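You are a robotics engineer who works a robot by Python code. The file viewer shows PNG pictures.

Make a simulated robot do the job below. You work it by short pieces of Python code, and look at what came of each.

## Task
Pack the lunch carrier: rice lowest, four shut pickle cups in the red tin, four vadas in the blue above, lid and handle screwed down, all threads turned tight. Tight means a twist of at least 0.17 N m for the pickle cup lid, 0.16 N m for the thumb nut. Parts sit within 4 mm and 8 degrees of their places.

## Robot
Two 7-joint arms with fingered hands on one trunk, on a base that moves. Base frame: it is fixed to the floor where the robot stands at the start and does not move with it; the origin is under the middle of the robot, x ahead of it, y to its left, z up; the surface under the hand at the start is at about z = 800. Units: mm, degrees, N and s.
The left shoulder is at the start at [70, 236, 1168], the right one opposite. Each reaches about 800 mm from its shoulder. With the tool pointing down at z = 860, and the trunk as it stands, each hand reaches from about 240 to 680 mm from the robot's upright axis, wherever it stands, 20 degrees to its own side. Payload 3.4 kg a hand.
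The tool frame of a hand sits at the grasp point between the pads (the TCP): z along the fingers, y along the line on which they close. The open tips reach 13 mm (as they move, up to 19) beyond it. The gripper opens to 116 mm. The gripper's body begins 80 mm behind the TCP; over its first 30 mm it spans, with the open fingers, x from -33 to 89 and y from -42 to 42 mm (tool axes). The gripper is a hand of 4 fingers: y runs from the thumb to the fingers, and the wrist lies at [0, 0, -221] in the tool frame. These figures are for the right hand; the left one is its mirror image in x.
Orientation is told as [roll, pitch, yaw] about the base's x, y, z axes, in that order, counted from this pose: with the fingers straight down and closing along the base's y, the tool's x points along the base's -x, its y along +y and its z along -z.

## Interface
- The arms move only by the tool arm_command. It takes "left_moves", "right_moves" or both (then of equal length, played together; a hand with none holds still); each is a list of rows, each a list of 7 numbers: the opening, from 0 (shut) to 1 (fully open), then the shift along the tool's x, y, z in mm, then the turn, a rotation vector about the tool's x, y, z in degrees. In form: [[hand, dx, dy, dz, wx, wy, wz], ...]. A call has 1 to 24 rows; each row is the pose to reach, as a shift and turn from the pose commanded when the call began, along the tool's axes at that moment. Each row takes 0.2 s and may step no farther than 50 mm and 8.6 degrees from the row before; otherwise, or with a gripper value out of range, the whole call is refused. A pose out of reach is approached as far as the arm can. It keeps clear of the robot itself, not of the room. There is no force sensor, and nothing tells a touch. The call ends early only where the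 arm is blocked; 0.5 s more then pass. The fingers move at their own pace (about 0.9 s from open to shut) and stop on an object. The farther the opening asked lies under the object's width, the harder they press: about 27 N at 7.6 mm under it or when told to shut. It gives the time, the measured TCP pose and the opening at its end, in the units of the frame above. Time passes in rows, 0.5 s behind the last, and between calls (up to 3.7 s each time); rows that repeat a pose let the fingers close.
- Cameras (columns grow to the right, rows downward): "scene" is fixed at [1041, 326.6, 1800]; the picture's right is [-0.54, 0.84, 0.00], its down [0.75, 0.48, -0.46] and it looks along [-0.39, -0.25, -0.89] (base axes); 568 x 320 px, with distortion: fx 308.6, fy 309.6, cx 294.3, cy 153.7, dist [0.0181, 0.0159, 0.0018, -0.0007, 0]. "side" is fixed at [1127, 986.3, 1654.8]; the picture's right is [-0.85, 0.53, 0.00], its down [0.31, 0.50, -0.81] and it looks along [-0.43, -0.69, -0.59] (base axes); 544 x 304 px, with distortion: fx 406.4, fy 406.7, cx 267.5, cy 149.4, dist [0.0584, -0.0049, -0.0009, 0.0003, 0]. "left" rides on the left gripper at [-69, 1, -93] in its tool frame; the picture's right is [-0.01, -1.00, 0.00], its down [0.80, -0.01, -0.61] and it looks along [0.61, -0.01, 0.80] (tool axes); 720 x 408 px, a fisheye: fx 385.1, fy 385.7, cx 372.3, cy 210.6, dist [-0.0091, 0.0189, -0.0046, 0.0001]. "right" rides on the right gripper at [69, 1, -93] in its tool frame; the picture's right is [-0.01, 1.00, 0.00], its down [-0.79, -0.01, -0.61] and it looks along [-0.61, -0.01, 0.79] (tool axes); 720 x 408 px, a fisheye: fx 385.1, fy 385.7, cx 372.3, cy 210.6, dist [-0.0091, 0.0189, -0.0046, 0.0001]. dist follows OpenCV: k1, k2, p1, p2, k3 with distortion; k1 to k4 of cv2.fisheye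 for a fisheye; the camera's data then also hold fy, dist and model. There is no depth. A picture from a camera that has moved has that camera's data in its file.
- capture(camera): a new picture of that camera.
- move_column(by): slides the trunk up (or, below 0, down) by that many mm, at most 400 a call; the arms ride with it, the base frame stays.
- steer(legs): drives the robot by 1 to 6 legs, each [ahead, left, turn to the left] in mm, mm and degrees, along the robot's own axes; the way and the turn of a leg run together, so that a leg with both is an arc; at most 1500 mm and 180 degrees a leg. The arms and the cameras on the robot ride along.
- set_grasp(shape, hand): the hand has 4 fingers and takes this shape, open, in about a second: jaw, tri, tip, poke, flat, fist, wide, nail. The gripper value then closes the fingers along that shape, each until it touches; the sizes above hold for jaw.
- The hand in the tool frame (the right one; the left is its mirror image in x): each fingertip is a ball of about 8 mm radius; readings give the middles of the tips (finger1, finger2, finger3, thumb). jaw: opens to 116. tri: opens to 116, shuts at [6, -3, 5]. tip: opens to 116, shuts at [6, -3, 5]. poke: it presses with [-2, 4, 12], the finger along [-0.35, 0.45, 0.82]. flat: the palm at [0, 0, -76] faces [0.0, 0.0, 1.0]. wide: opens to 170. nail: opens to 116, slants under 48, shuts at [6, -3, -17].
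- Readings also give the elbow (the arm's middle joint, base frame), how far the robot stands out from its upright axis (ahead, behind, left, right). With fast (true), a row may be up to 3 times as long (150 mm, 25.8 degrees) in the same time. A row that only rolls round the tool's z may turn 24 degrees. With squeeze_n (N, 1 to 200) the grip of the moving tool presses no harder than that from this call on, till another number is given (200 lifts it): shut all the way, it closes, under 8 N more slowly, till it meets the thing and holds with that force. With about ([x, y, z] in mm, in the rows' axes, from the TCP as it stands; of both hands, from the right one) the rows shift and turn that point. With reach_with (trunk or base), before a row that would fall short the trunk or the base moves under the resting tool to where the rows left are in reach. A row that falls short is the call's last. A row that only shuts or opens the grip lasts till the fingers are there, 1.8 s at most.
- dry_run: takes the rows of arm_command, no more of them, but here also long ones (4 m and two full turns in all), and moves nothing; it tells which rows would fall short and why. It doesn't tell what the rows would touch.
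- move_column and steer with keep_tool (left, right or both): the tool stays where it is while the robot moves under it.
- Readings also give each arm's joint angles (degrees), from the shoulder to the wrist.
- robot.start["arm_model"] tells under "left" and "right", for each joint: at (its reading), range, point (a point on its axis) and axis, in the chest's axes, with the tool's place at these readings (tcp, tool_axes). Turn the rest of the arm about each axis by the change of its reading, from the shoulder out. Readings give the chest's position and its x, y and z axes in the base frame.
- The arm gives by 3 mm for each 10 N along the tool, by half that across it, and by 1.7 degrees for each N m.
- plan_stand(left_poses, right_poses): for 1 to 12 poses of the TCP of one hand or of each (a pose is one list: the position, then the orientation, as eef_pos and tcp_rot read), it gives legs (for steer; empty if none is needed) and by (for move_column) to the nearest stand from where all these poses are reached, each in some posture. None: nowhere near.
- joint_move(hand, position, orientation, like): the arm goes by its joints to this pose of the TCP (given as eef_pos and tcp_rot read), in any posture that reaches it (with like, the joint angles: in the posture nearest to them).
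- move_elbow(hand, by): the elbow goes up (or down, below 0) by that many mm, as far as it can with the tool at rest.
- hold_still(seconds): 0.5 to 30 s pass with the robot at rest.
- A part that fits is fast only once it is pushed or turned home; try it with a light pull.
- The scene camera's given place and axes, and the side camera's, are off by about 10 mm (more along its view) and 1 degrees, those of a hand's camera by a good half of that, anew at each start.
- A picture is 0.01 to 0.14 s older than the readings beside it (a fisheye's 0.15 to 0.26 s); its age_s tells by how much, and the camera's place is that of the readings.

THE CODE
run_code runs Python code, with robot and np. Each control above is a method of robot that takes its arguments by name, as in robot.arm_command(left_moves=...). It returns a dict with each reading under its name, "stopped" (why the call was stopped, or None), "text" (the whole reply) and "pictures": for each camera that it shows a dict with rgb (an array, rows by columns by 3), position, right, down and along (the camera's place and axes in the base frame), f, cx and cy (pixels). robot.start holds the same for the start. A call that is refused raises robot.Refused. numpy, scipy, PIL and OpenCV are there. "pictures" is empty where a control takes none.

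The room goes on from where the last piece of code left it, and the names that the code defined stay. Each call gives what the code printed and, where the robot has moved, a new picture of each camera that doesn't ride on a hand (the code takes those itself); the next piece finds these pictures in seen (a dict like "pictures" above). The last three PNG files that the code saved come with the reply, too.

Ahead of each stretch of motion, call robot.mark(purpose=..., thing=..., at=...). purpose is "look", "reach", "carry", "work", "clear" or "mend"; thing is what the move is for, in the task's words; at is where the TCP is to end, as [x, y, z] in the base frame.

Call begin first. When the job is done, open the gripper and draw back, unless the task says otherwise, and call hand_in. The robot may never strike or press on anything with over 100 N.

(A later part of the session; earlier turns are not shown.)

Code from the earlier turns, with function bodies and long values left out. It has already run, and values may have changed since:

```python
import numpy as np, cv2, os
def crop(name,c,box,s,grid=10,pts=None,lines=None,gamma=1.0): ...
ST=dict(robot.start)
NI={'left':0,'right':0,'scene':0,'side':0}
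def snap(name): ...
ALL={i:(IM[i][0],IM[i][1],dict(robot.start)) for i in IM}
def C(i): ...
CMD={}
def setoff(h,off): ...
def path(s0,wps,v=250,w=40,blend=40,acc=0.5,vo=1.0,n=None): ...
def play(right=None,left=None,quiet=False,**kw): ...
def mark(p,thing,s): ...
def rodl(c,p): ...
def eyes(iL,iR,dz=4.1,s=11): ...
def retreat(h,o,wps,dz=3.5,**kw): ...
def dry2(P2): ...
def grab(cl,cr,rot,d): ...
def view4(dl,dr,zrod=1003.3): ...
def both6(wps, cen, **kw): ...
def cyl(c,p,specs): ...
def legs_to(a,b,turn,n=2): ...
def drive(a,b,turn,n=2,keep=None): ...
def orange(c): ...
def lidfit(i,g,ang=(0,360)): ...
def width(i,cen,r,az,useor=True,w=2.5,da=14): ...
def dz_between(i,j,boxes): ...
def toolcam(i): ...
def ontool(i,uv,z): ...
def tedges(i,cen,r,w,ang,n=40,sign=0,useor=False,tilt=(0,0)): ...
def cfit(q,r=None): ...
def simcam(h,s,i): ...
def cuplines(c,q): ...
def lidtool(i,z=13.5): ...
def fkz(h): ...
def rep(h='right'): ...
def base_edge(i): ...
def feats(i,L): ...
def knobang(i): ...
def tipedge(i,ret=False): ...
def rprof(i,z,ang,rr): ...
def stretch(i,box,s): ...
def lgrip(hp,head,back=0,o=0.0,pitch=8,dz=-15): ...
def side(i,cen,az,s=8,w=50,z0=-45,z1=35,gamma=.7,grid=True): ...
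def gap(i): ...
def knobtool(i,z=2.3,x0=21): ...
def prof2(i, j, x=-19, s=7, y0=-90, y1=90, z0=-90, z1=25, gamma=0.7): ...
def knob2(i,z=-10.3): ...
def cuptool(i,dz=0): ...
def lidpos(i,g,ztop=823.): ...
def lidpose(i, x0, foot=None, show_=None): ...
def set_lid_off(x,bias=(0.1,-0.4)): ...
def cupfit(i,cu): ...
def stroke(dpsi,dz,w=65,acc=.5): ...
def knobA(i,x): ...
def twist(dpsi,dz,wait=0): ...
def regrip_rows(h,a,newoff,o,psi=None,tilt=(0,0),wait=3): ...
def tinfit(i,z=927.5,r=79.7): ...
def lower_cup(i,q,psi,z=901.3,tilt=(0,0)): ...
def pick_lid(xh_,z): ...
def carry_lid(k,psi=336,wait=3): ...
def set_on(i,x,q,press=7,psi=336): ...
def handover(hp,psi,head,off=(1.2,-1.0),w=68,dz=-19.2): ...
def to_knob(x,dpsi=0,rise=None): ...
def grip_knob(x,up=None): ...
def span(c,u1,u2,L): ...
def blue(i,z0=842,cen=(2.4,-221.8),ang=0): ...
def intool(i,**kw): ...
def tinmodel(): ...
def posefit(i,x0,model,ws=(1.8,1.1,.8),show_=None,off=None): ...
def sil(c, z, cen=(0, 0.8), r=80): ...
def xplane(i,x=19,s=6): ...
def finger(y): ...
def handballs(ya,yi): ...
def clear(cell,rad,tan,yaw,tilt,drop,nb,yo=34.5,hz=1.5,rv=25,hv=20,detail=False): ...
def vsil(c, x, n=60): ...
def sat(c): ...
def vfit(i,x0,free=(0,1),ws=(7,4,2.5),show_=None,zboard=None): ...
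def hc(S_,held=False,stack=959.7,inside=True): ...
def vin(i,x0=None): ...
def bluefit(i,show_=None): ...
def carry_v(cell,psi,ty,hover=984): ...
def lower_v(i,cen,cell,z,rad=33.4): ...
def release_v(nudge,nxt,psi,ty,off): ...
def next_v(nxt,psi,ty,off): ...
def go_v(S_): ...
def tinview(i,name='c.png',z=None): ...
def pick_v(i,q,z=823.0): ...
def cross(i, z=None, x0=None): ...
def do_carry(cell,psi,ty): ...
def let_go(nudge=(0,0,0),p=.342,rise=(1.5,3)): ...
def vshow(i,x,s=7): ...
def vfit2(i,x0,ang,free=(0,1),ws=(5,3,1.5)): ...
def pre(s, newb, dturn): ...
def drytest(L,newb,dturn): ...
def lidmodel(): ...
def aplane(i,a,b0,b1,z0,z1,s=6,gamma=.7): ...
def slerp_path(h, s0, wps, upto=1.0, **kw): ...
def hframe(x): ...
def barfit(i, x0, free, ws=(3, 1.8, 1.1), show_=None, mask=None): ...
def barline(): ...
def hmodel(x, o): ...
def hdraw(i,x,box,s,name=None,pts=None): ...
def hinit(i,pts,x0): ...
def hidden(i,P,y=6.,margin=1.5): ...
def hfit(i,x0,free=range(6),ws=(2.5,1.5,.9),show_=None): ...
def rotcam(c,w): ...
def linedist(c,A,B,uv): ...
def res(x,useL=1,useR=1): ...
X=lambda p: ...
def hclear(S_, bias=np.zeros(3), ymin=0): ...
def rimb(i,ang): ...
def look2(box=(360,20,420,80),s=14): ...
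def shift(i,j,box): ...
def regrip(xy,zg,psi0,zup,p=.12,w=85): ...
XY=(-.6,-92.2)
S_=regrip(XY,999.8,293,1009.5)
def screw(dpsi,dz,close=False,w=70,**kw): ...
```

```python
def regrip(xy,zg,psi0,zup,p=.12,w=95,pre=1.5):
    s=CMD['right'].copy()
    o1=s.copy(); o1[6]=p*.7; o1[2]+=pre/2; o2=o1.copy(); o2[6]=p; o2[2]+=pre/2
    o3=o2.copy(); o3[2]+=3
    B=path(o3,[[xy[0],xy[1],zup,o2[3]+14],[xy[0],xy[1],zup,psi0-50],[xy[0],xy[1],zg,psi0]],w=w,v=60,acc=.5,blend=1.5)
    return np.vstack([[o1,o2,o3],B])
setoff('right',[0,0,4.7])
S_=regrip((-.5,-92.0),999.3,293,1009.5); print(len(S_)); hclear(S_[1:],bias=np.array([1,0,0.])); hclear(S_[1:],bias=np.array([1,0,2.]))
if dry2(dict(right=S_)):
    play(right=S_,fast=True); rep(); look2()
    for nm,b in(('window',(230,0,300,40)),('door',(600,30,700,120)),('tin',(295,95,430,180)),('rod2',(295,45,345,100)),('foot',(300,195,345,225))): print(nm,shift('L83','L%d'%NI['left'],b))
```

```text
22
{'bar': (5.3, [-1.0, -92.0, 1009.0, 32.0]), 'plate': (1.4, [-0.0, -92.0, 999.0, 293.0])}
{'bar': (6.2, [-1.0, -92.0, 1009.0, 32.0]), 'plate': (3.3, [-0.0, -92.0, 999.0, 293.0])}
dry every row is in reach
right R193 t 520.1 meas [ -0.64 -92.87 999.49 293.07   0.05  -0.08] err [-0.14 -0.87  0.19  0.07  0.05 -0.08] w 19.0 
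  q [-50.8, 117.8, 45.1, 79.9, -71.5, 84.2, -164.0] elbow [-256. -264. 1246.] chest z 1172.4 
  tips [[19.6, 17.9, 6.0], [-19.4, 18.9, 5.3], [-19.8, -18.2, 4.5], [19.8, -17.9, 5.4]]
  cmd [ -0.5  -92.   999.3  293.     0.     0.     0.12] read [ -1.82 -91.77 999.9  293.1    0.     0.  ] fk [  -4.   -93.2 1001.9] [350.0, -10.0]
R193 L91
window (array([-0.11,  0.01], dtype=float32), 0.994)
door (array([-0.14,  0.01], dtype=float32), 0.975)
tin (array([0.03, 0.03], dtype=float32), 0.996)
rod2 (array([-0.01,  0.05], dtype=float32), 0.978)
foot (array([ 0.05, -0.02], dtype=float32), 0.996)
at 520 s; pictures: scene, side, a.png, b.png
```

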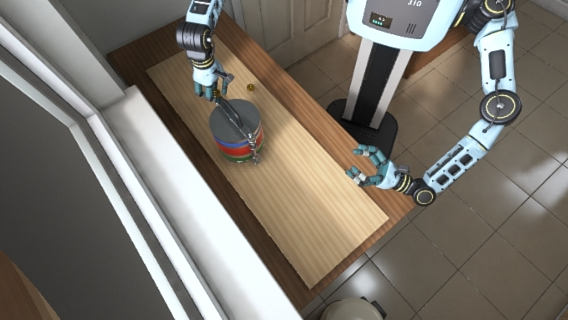

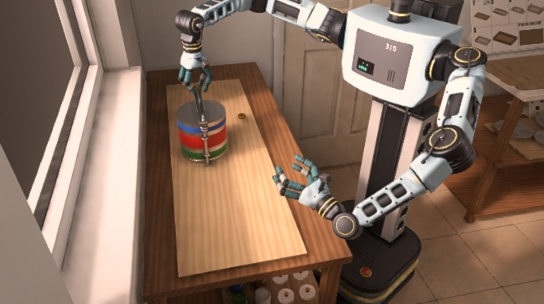

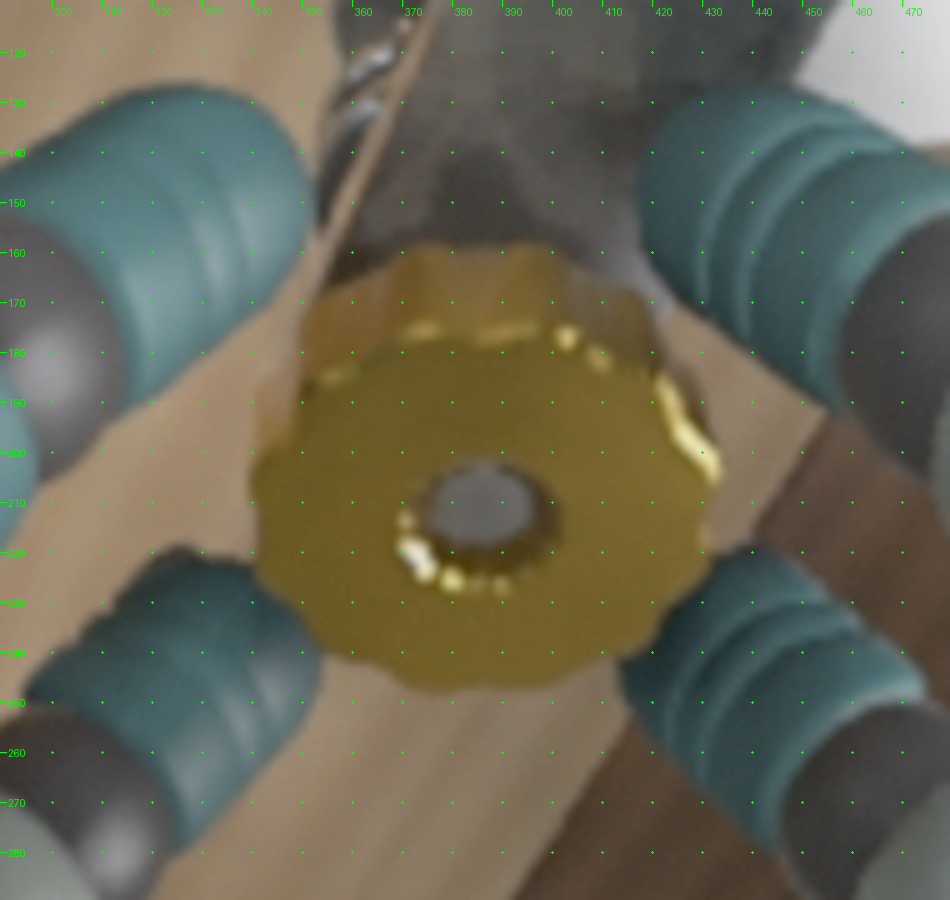

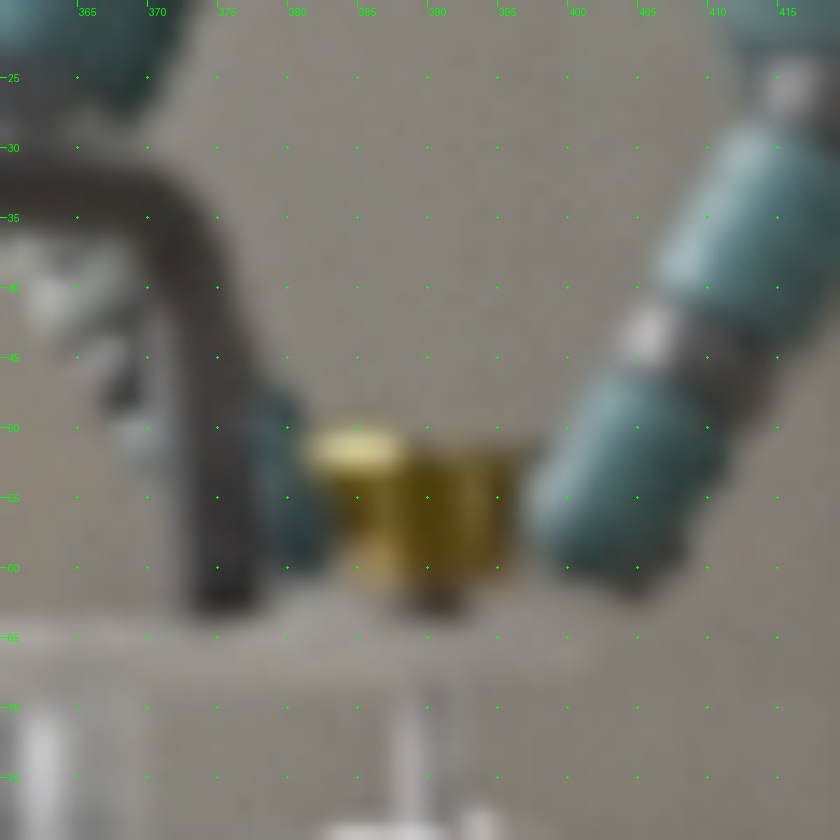

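```python
s=CMD['right'].copy(); s[6]=.036; play(right=np.array([s,s])); look2()
```

```text
right R194 t 521.6 meas [ -0.73 -92.64 999.62 293.01   0.08  -0.1 ] err [-0.23 -0.64  0.32  0.01  0.08 -0.1 ] w 6.6 
  q [-50.8, 117.8, 45.0, 79.9, -71.5, 84.3, -163.9] elbow [-256. -264. 1246.] chest z 1172.4 
  tips [[19.6, 8.9, 3.7], [-19.2, 9.3, 3.4], [-18.7, -9.5, 3.4], [18.5, -8.6, 4.7]]
R194 L92
at 522 s; pictures: scene, side, a.png, b.png
```

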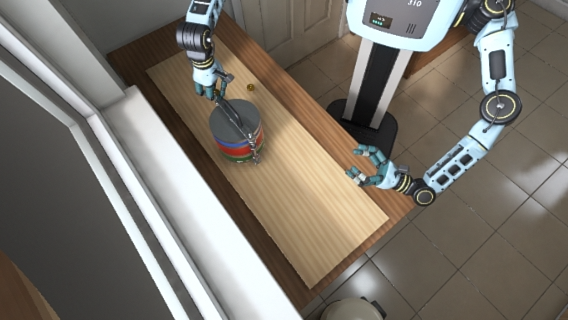

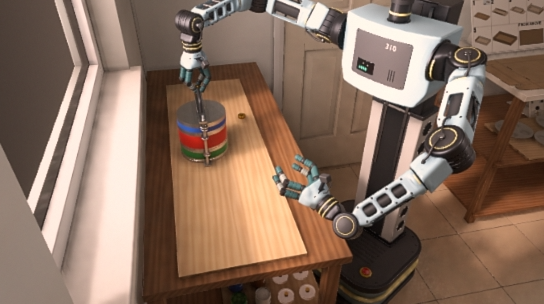

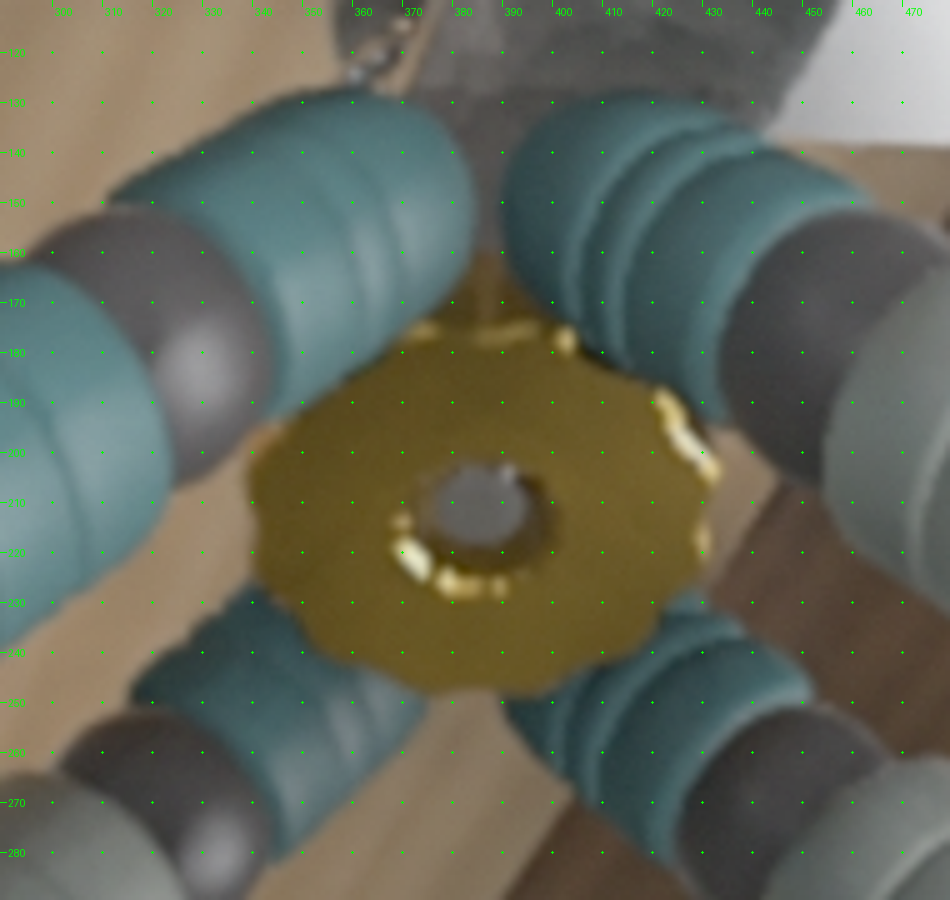

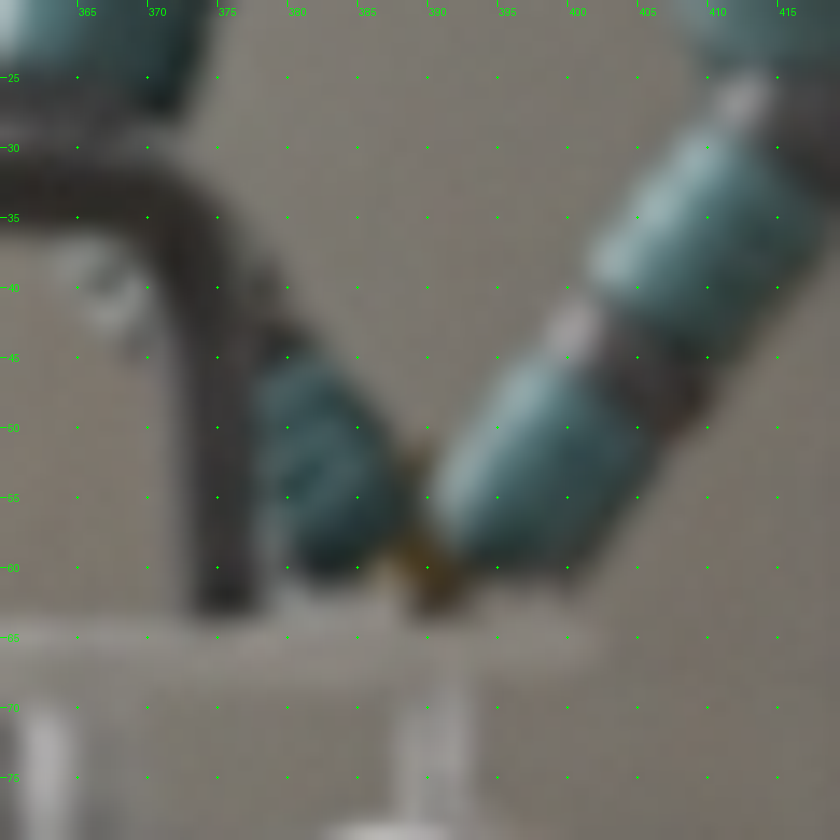

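```python
screw(149,-.5); look2()
```

```text
dry every row is in reach
right R195 t 524.8 meas [   0.8   -91.6  1001.09  144.08    0.26    0.09] err [1.3  0.4  2.29 0.08 0.26 0.09] w 5.0 
  q [-43.3, 122.2, 32.3, 80.2, -64.6, 79.2, -16.8] elbow [-261. -253. 1269.] chest z 1170.7 
  tips [[19.1, 7.7, 2.6], [-18.7, 8.1, 3.0], [-18.6, -8.5, 2.9], [18.5, -8.6, 4.7]]
  cmd [ -0.5  -92.   998.8  144.     0.     0.     0.04] read [ -1.39 -92.38 998.3  144.1    0.1    0.2 ] fk [  -3.1  -93.5 1000.2] [200.0, -150.0]
R195 L93
at 525 s; pictures: scene, side, a.png, b.png
```

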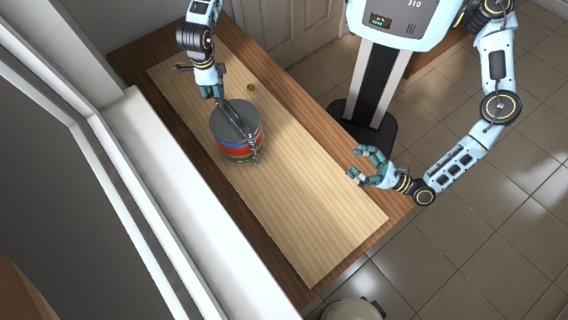

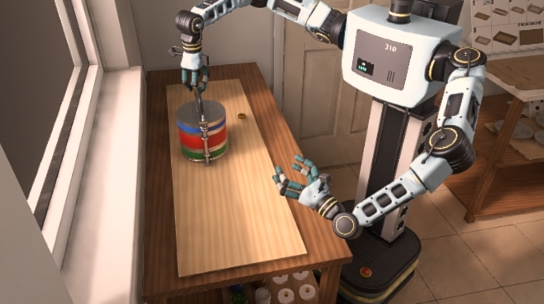

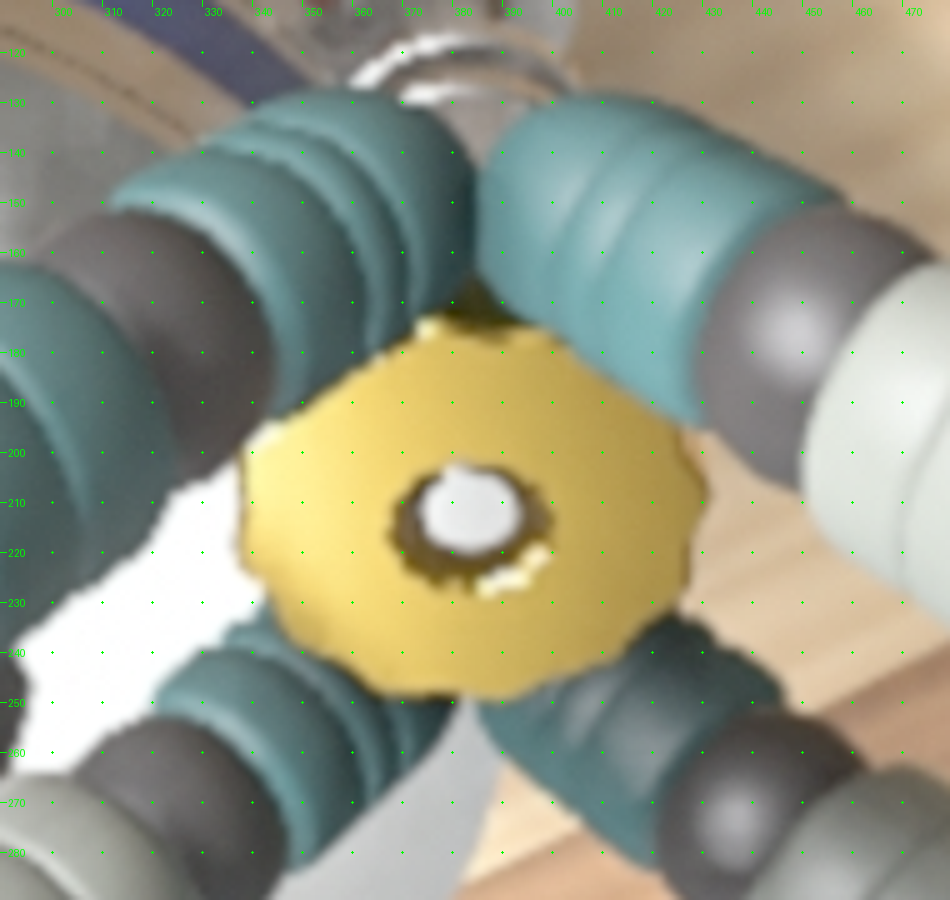

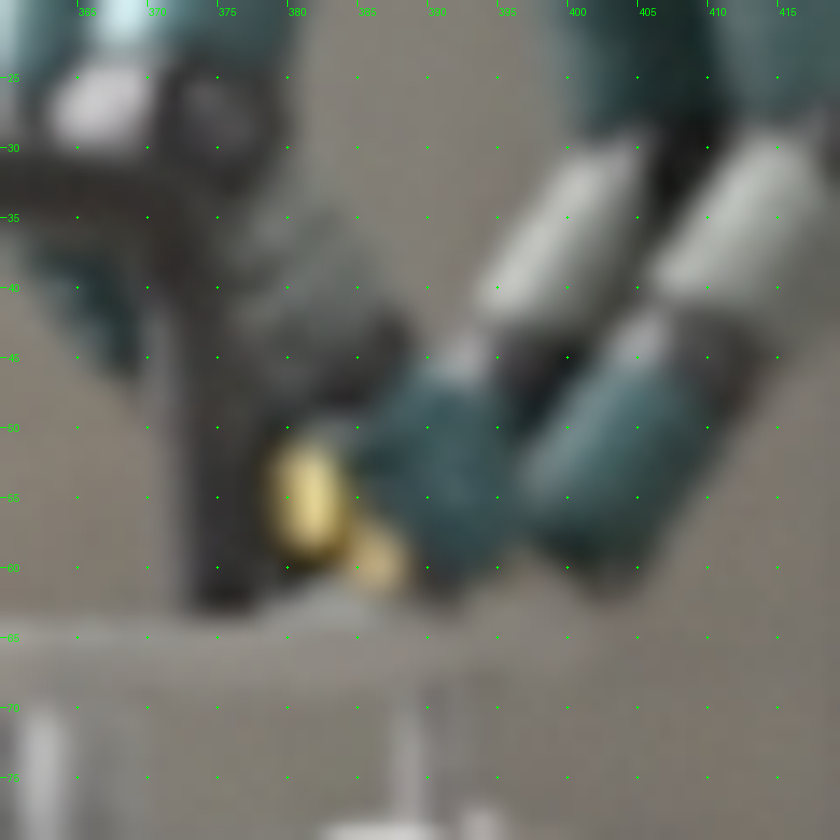

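```python
screw(149,-.4); look2()
```

```text
dry every row is in reach
right R196 t 527.9 meas [ -0.34 -91.95 999.71  -5.03  -0.15  -0.09] err [ 0.16  0.05  1.31 -0.03 -0.15 -0.09] w 6.3 
  q [-36.4, 132.3, 14.6, 79.8, -50.0, 71.0, 126.5] elbow [-267. -230. 1308.] chest z 1171.1 
  tips [[18.8, 9.1, 4.5], [-19.0, 9.4, 3.1], [-19.0, -8.4, 4.8], [18.9, -9.7, 3.7]]
  cmd [ -0.5  -92.   998.4   -5.     0.     0.     0.04] read [ -1.28 -92.43 998.4   -5.1   -0.1   -0.  ] fk [  -3.   -93.3 1000.5] [50.0, -300.0]
R196 L94
at 528 s; pictures: scene, side, a.png, b.png
```

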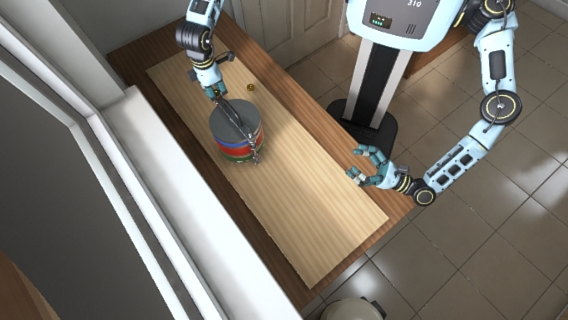

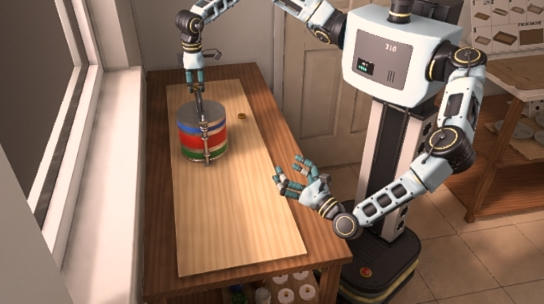

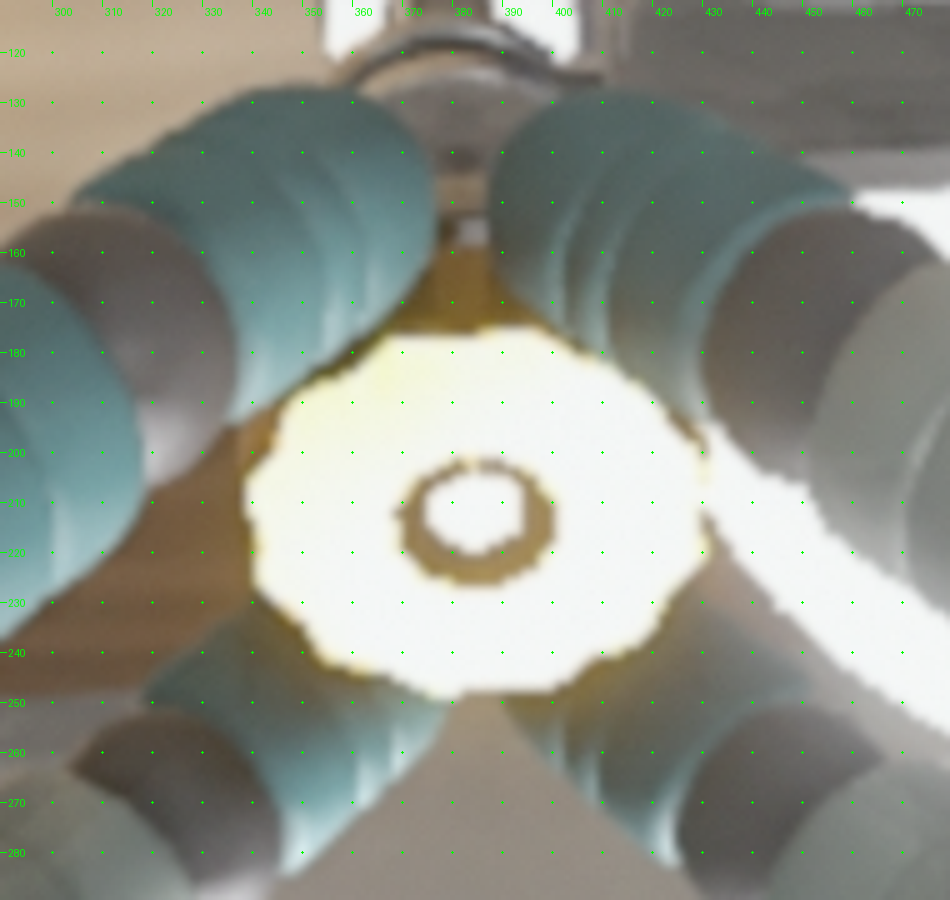

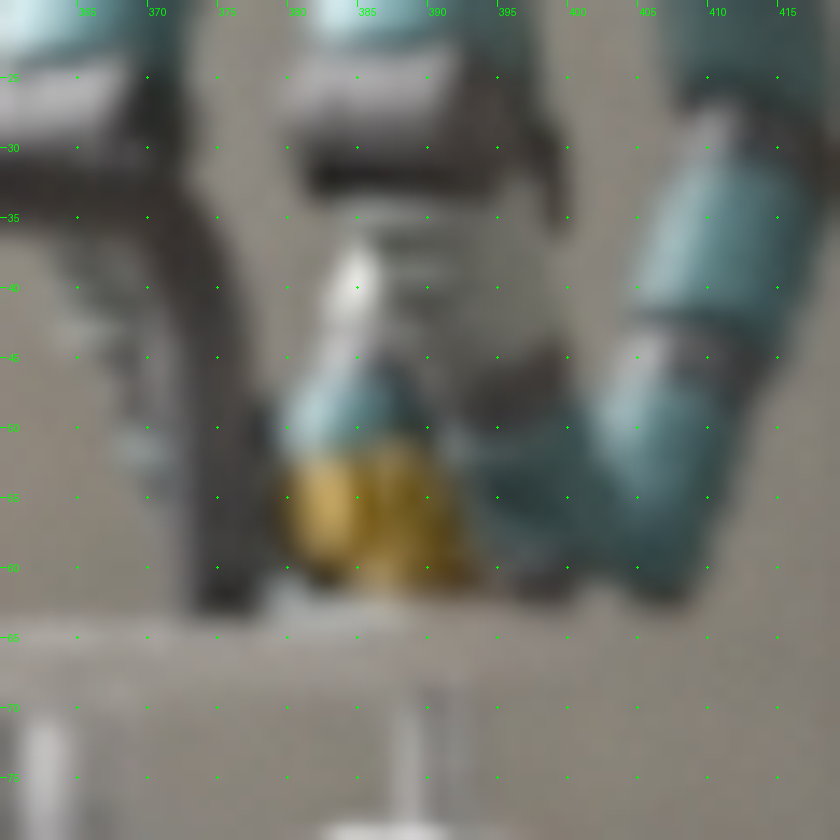

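```python
def cycle(xy,zg,psi0,dpsi,dz,zup=1009,pg=.036,w=75):
    S_=regrip(xy,zg,psi0,zup); c_=S_[-1].copy(); c_[6]=pg; e=c_.copy(); e[3]-=dpsi; e[2]+=dz
    S2=np.vstack([[c_,c_,c_],path(c_,[e],w=w,acc=.4)]); hclear(np.vstack([S_[1:],S2]),bias=np.array([.5,0,1.]))
    if dry2(dict(right=S_)):
        play(right=S_,fast=True,quiet=True); i=snap('right'); ALL['open']=ALL[i]; print('open',i)
        crop('c.png',C(i),(290,110,480,290),5,grid=10,gamma=.65)
        play(right=S2,fast=True); rep()
cycle((-.5,-92.0),998.4,293,149,-.4); look2()
```

```text
{'bar': (3.6, [-0.0, -92.0, 998.0, 148.0]), 'plate': (1.0, [-0.0, -92.0, 998.0, 144.0])}
dry every row is in reach
open R197
right R198 t 537.9 meas [  1.4  -92.2  999.88 144.06   0.3    0.1 ] err [ 1.9  -0.2   1.88  0.06  0.3   0.1 ] w 7.9 
  q [-42.8, 122.3, 31.5, 80.2, -64.2, 79.0, -17.0] elbow [-261. -255. 1269.] chest z 1170.4 
  tips [[19.2, 4.8, 1.9], [-19.1, 9.1, 3.2], [-19.1, -10.1, 3.6], [19.3, -7.6, 3.2]]
  cmd [ -0.5  -92.   998.   144.     0.     0.     0.04] read [ -0.58 -92.62 998.3  144.     0.1    0.1 ] fk [ -2.5 -94.8 999.5] [200.0, -150.0]
R198 L95
at 538 s; pictures: scene, side, c.png, a.png, b.png
```

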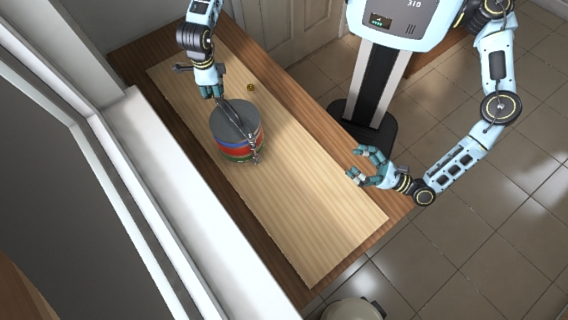

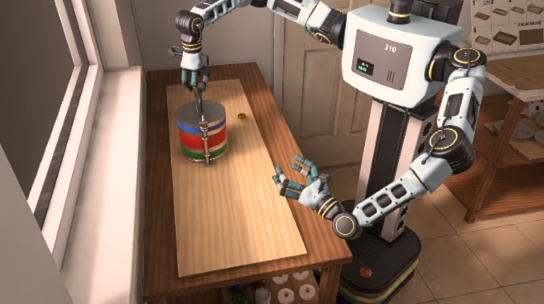

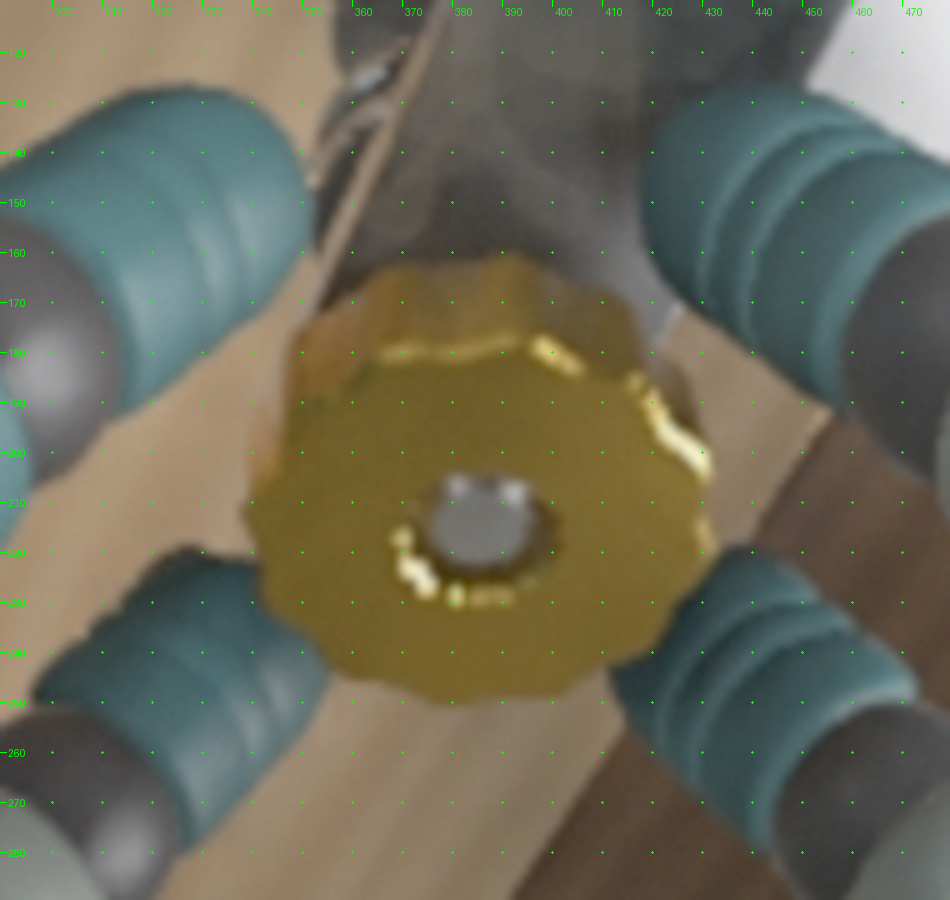

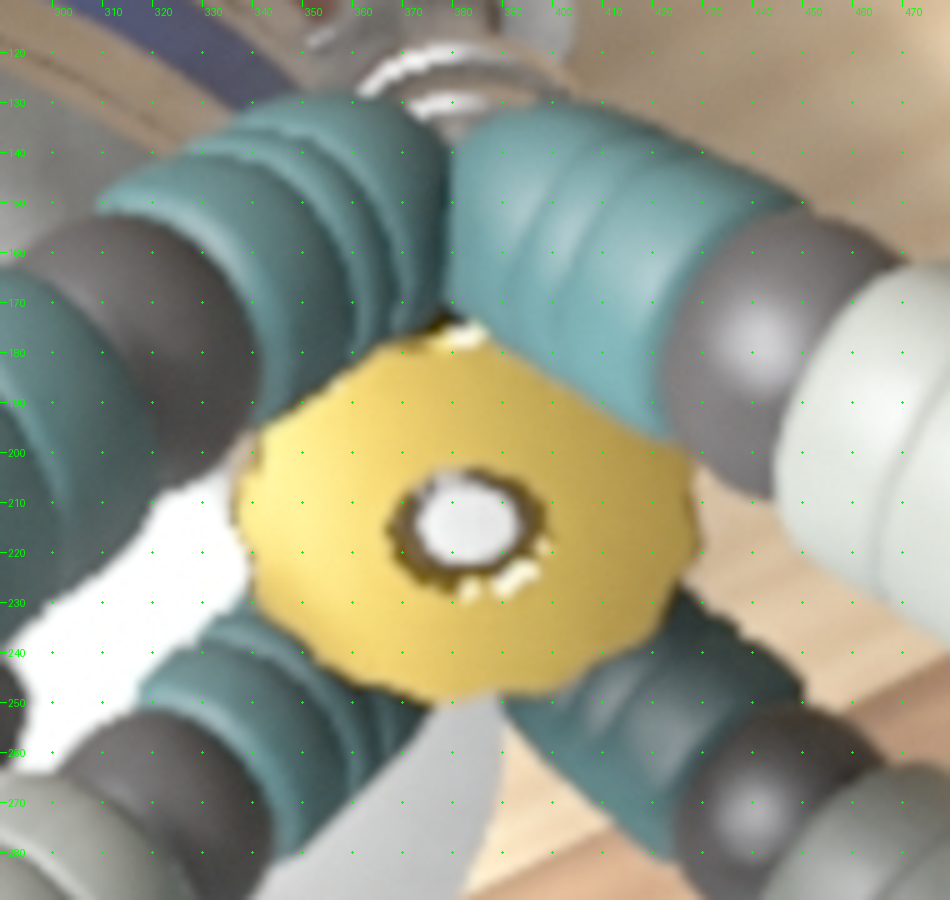

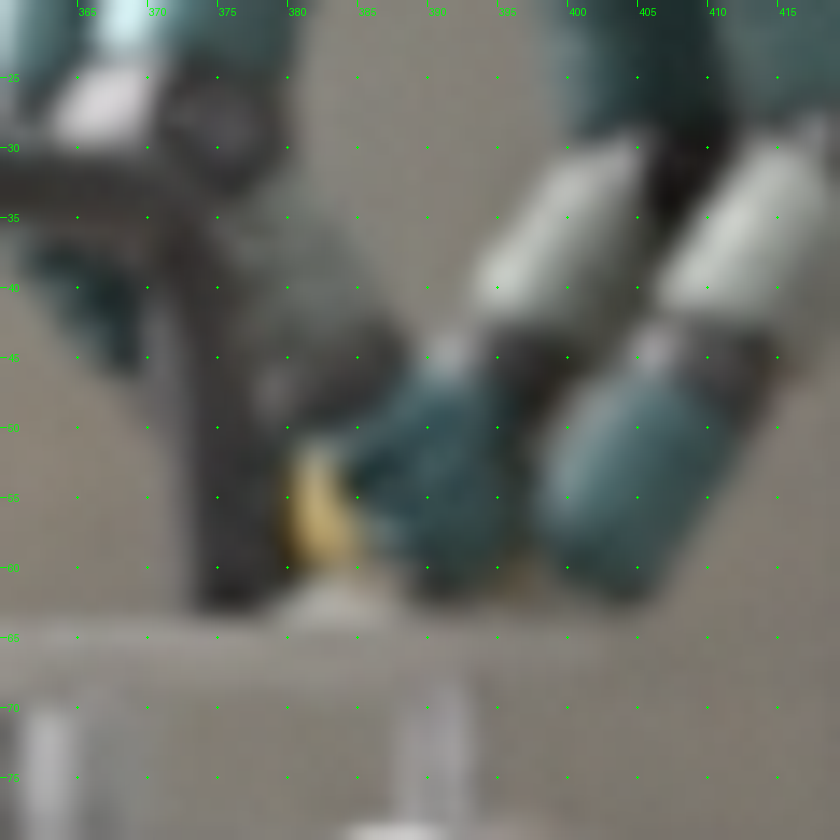

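```python
screw(149,-.3); look2()
```

```text
dry every row is in reach
right R199 t 541.2 meas [ -0.74 -93.38 997.89  -5.09  -0.06   0.01] err [-0.24 -1.38  0.19 -0.09 -0.06  0.01] w 7.5 
  q [-36.4, 132.3, 14.5, 79.9, -50.0, 70.9, 126.5] elbow [-265. -228. 1309.] chest z 1172.2 
  tips [[18.7, 6.0, 1.8], [-18.7, 11.4, 4.1], [-18.6, -8.8, 4.7], [19.3, -7.6, 3.2]]
  cmd [ -0.5  -92.   997.7   -5.     0.     0.     0.04] read [ -1.99 -92.55 997.8   -5.    -0.2    0.1 ] fk [  -4.1  -94.  1001. ] [50.0, -300.0]
R199 L96
at 541 s; pictures: scene, side, a.png, b.png
```

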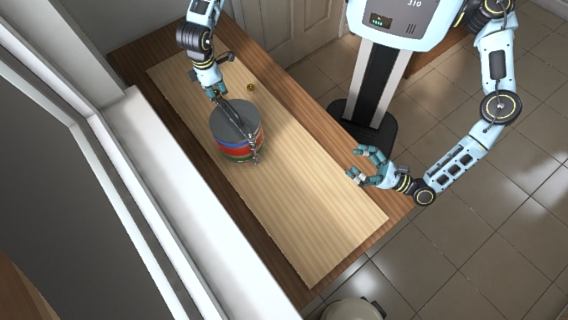

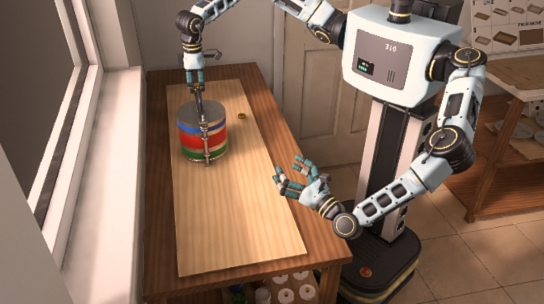

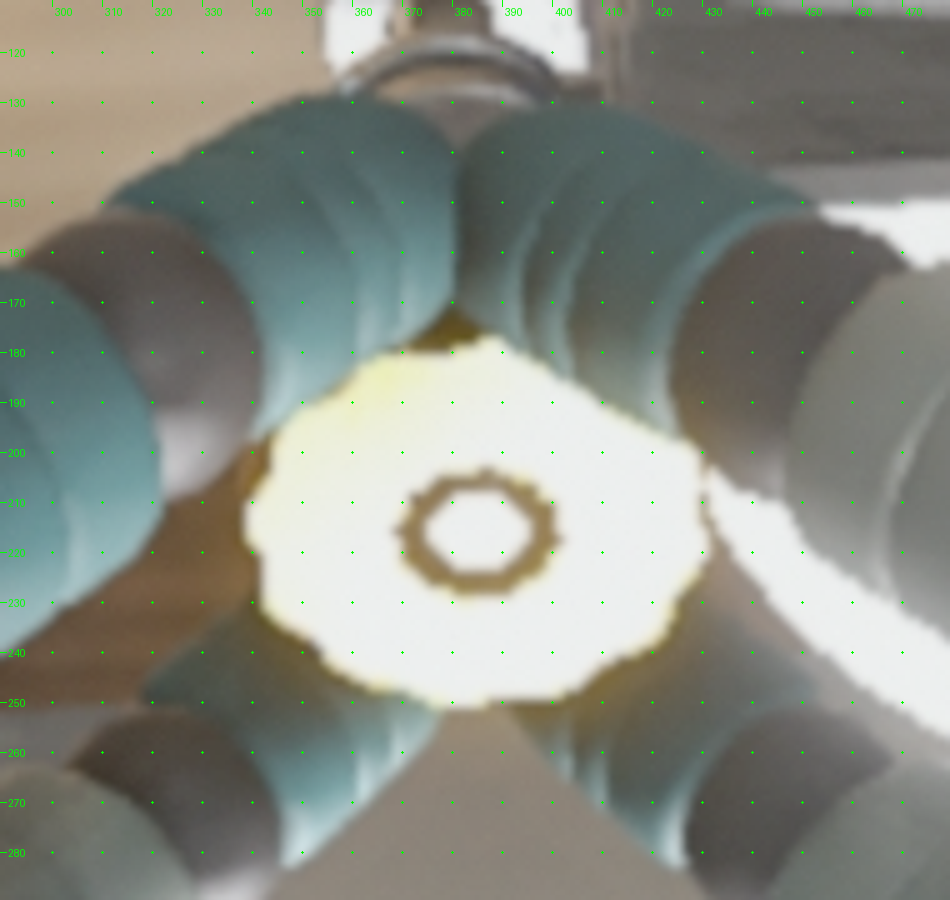

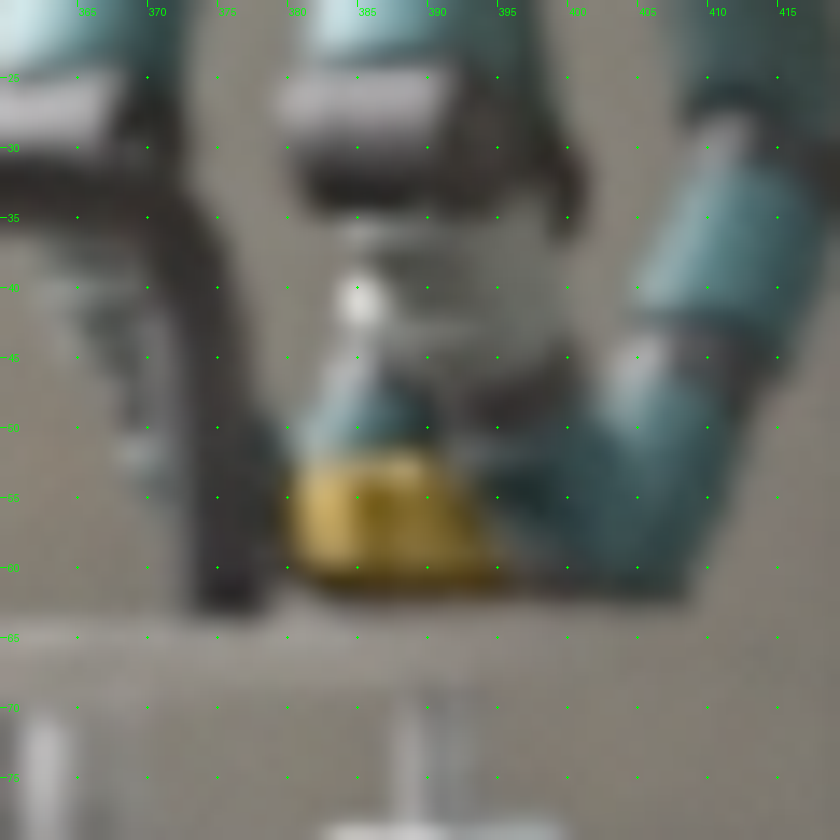

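```python
cycle((-.5,-92.0),998.3,293,100,-.2); look2((285,35,425,90),9)
def platechk(j):
    for nm,b in(('tin',(295,95,430,180)),('foot',(300,195,345,225)),('plate end',(292,63,312,78)),('bar',(332,25,352,45))): print(nm,shift('L83',j,b),end='; ')
platechk('L%d'%NI['left'])
```

```text
{'bar': (3.7, [-0.0, -92.0, 998.0, 212.0]), 'plate': (1.1, [-0.0, -92.0, 998.0, 217.0])}
dry every row is in reach
open R200
right R201 t 550.2 meas [  0.07 -91.04 999.45 193.01   0.06  -0.13] err [ 0.57  0.96  1.35  0.01  0.06 -0.13] w 6.3 
  q [-47.2, 120.3, 38.5, 79.4, -67.7, 81.7, -65.0] elbow [-258. -255. 1258.] chest z 1171.4 
  tips [[18.2, 8.7, 4.3], [-19.7, 10.2, 3.9], [-19.2, -9.4, 3.7], [19.3, -10.0, 3.9]]
  cmd [ -0.5  -92.   998.1  193.     0.     0.     0.04] read [ -0.41 -92.25 999.2  193.    -0.    -0.1 ] fk [  -3.2  -92.6 1000.5] [250.0, -110.0]
R201 L97
tin (array([-0.31,  0.39], dtype=float32), 0.961); foot (array([-0.37,  0.14], dtype=float32), 0.958); plate end (array([-0.27,  0.14], dtype=float32), 0.964); bar (array([-0.34,  0.52], dtype=float32), 0.929);
at 550 s; pictures: scene, side, c.png, a.png, b.png
```

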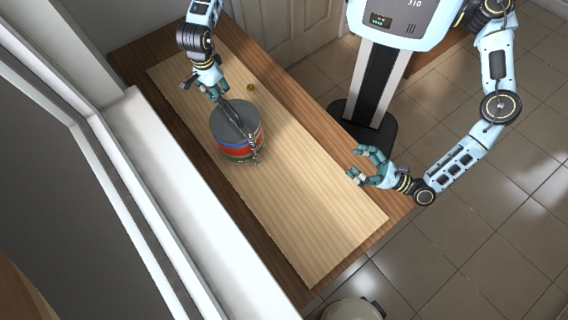

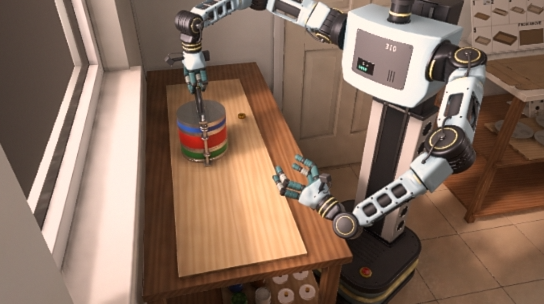

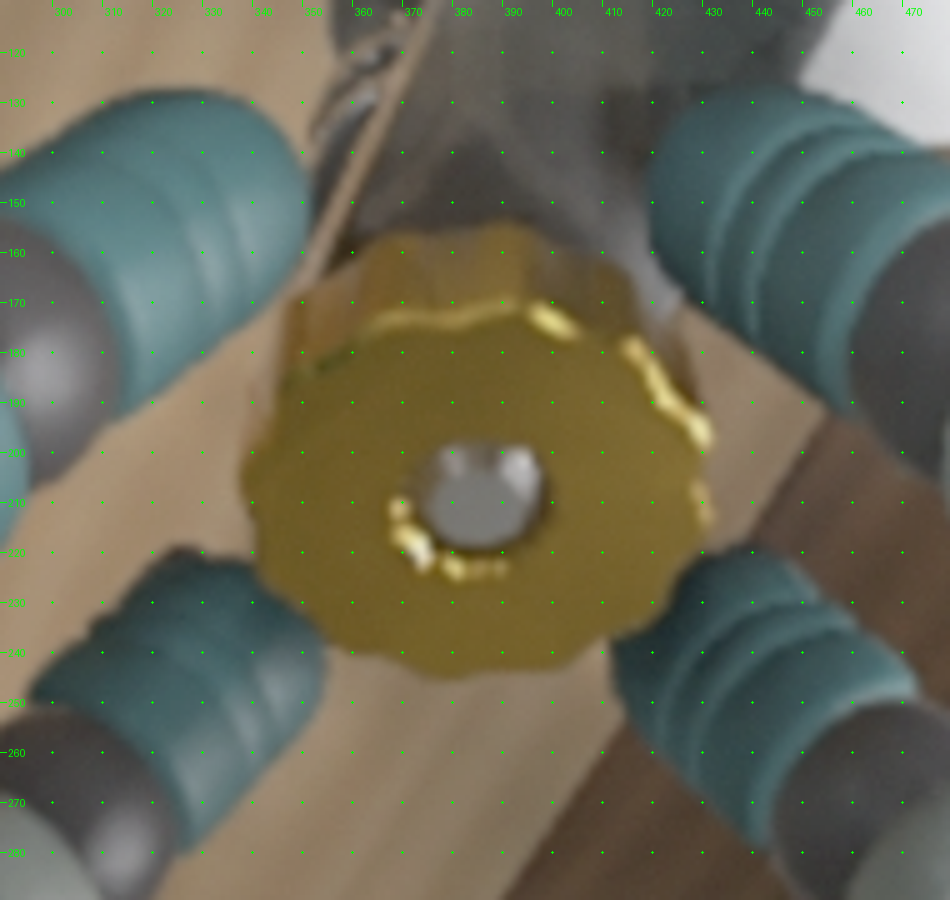

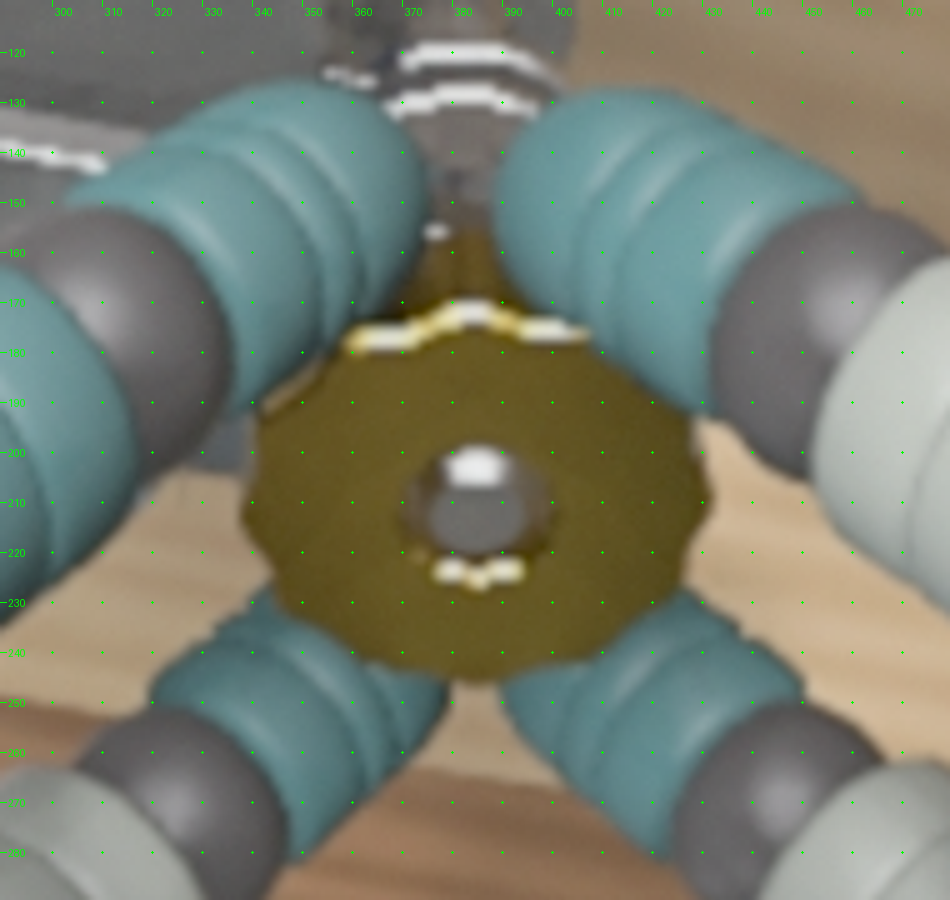

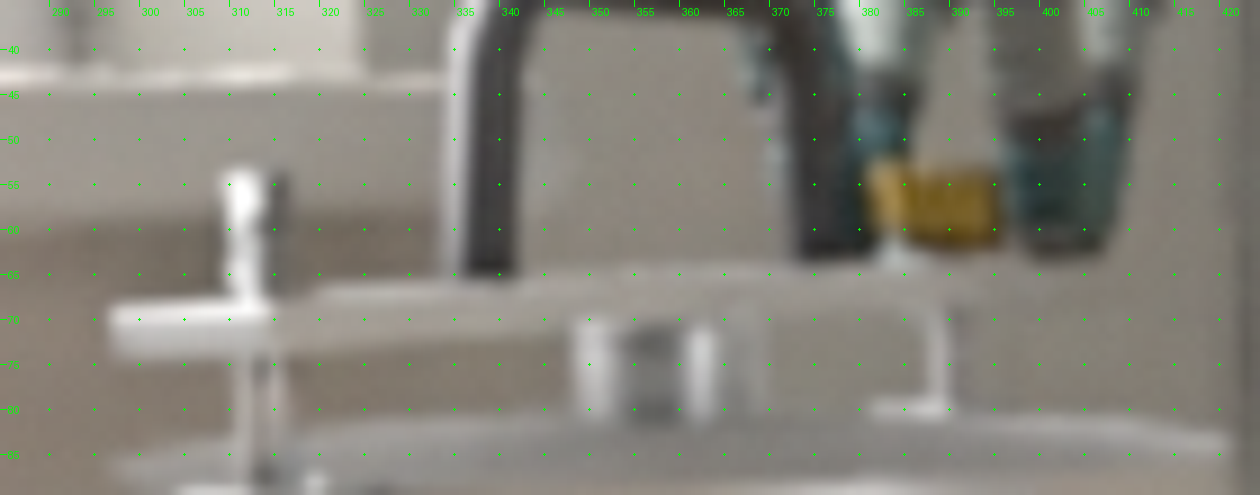

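```python
screw(100,-.1); look2((285,35,425,90),9); platechk('L%d'%NI['left'])
```

```text
dry every row is in reach
right R202 t 552.7 meas [  0.01 -92.66 998.83  93.12  -0.03  -0.27] err [ 0.51 -0.66  0.83  0.12 -0.03 -0.27] w 6.8 
  q [-41.0, 124.6, 27.3, 79.9, -60.8, 77.1, 32.7] elbow [-263. -251. 1280.] chest z 1170.4 
  tips [[18.2, 8.7, 4.3], [-19.7, 10.2, 3.9], [-18.9, -9.6, 3.9], [18.4, -9.8, 4.1]]
  cmd [ -0.5  -92.   998.    93.     0.     0.     0.04] read [ -0.81 -92.57 998.9   93.1   -0.    -0.3 ] fk [ -4.5 -92.8 999.8] [150.0, -210.0]
R202 L98
tin (array([-0.24,  0.31], dtype=float32), 0.975); foot (array([-0.11,  0.17], dtype=float32), 0.978); plate end (array([-0.33,  0.27], dtype=float32), 0.949); bar (array([-0.21,  0.35], dtype=float32), 0.972);
at 553 s; pictures: scene, side, a.png, b.png
```

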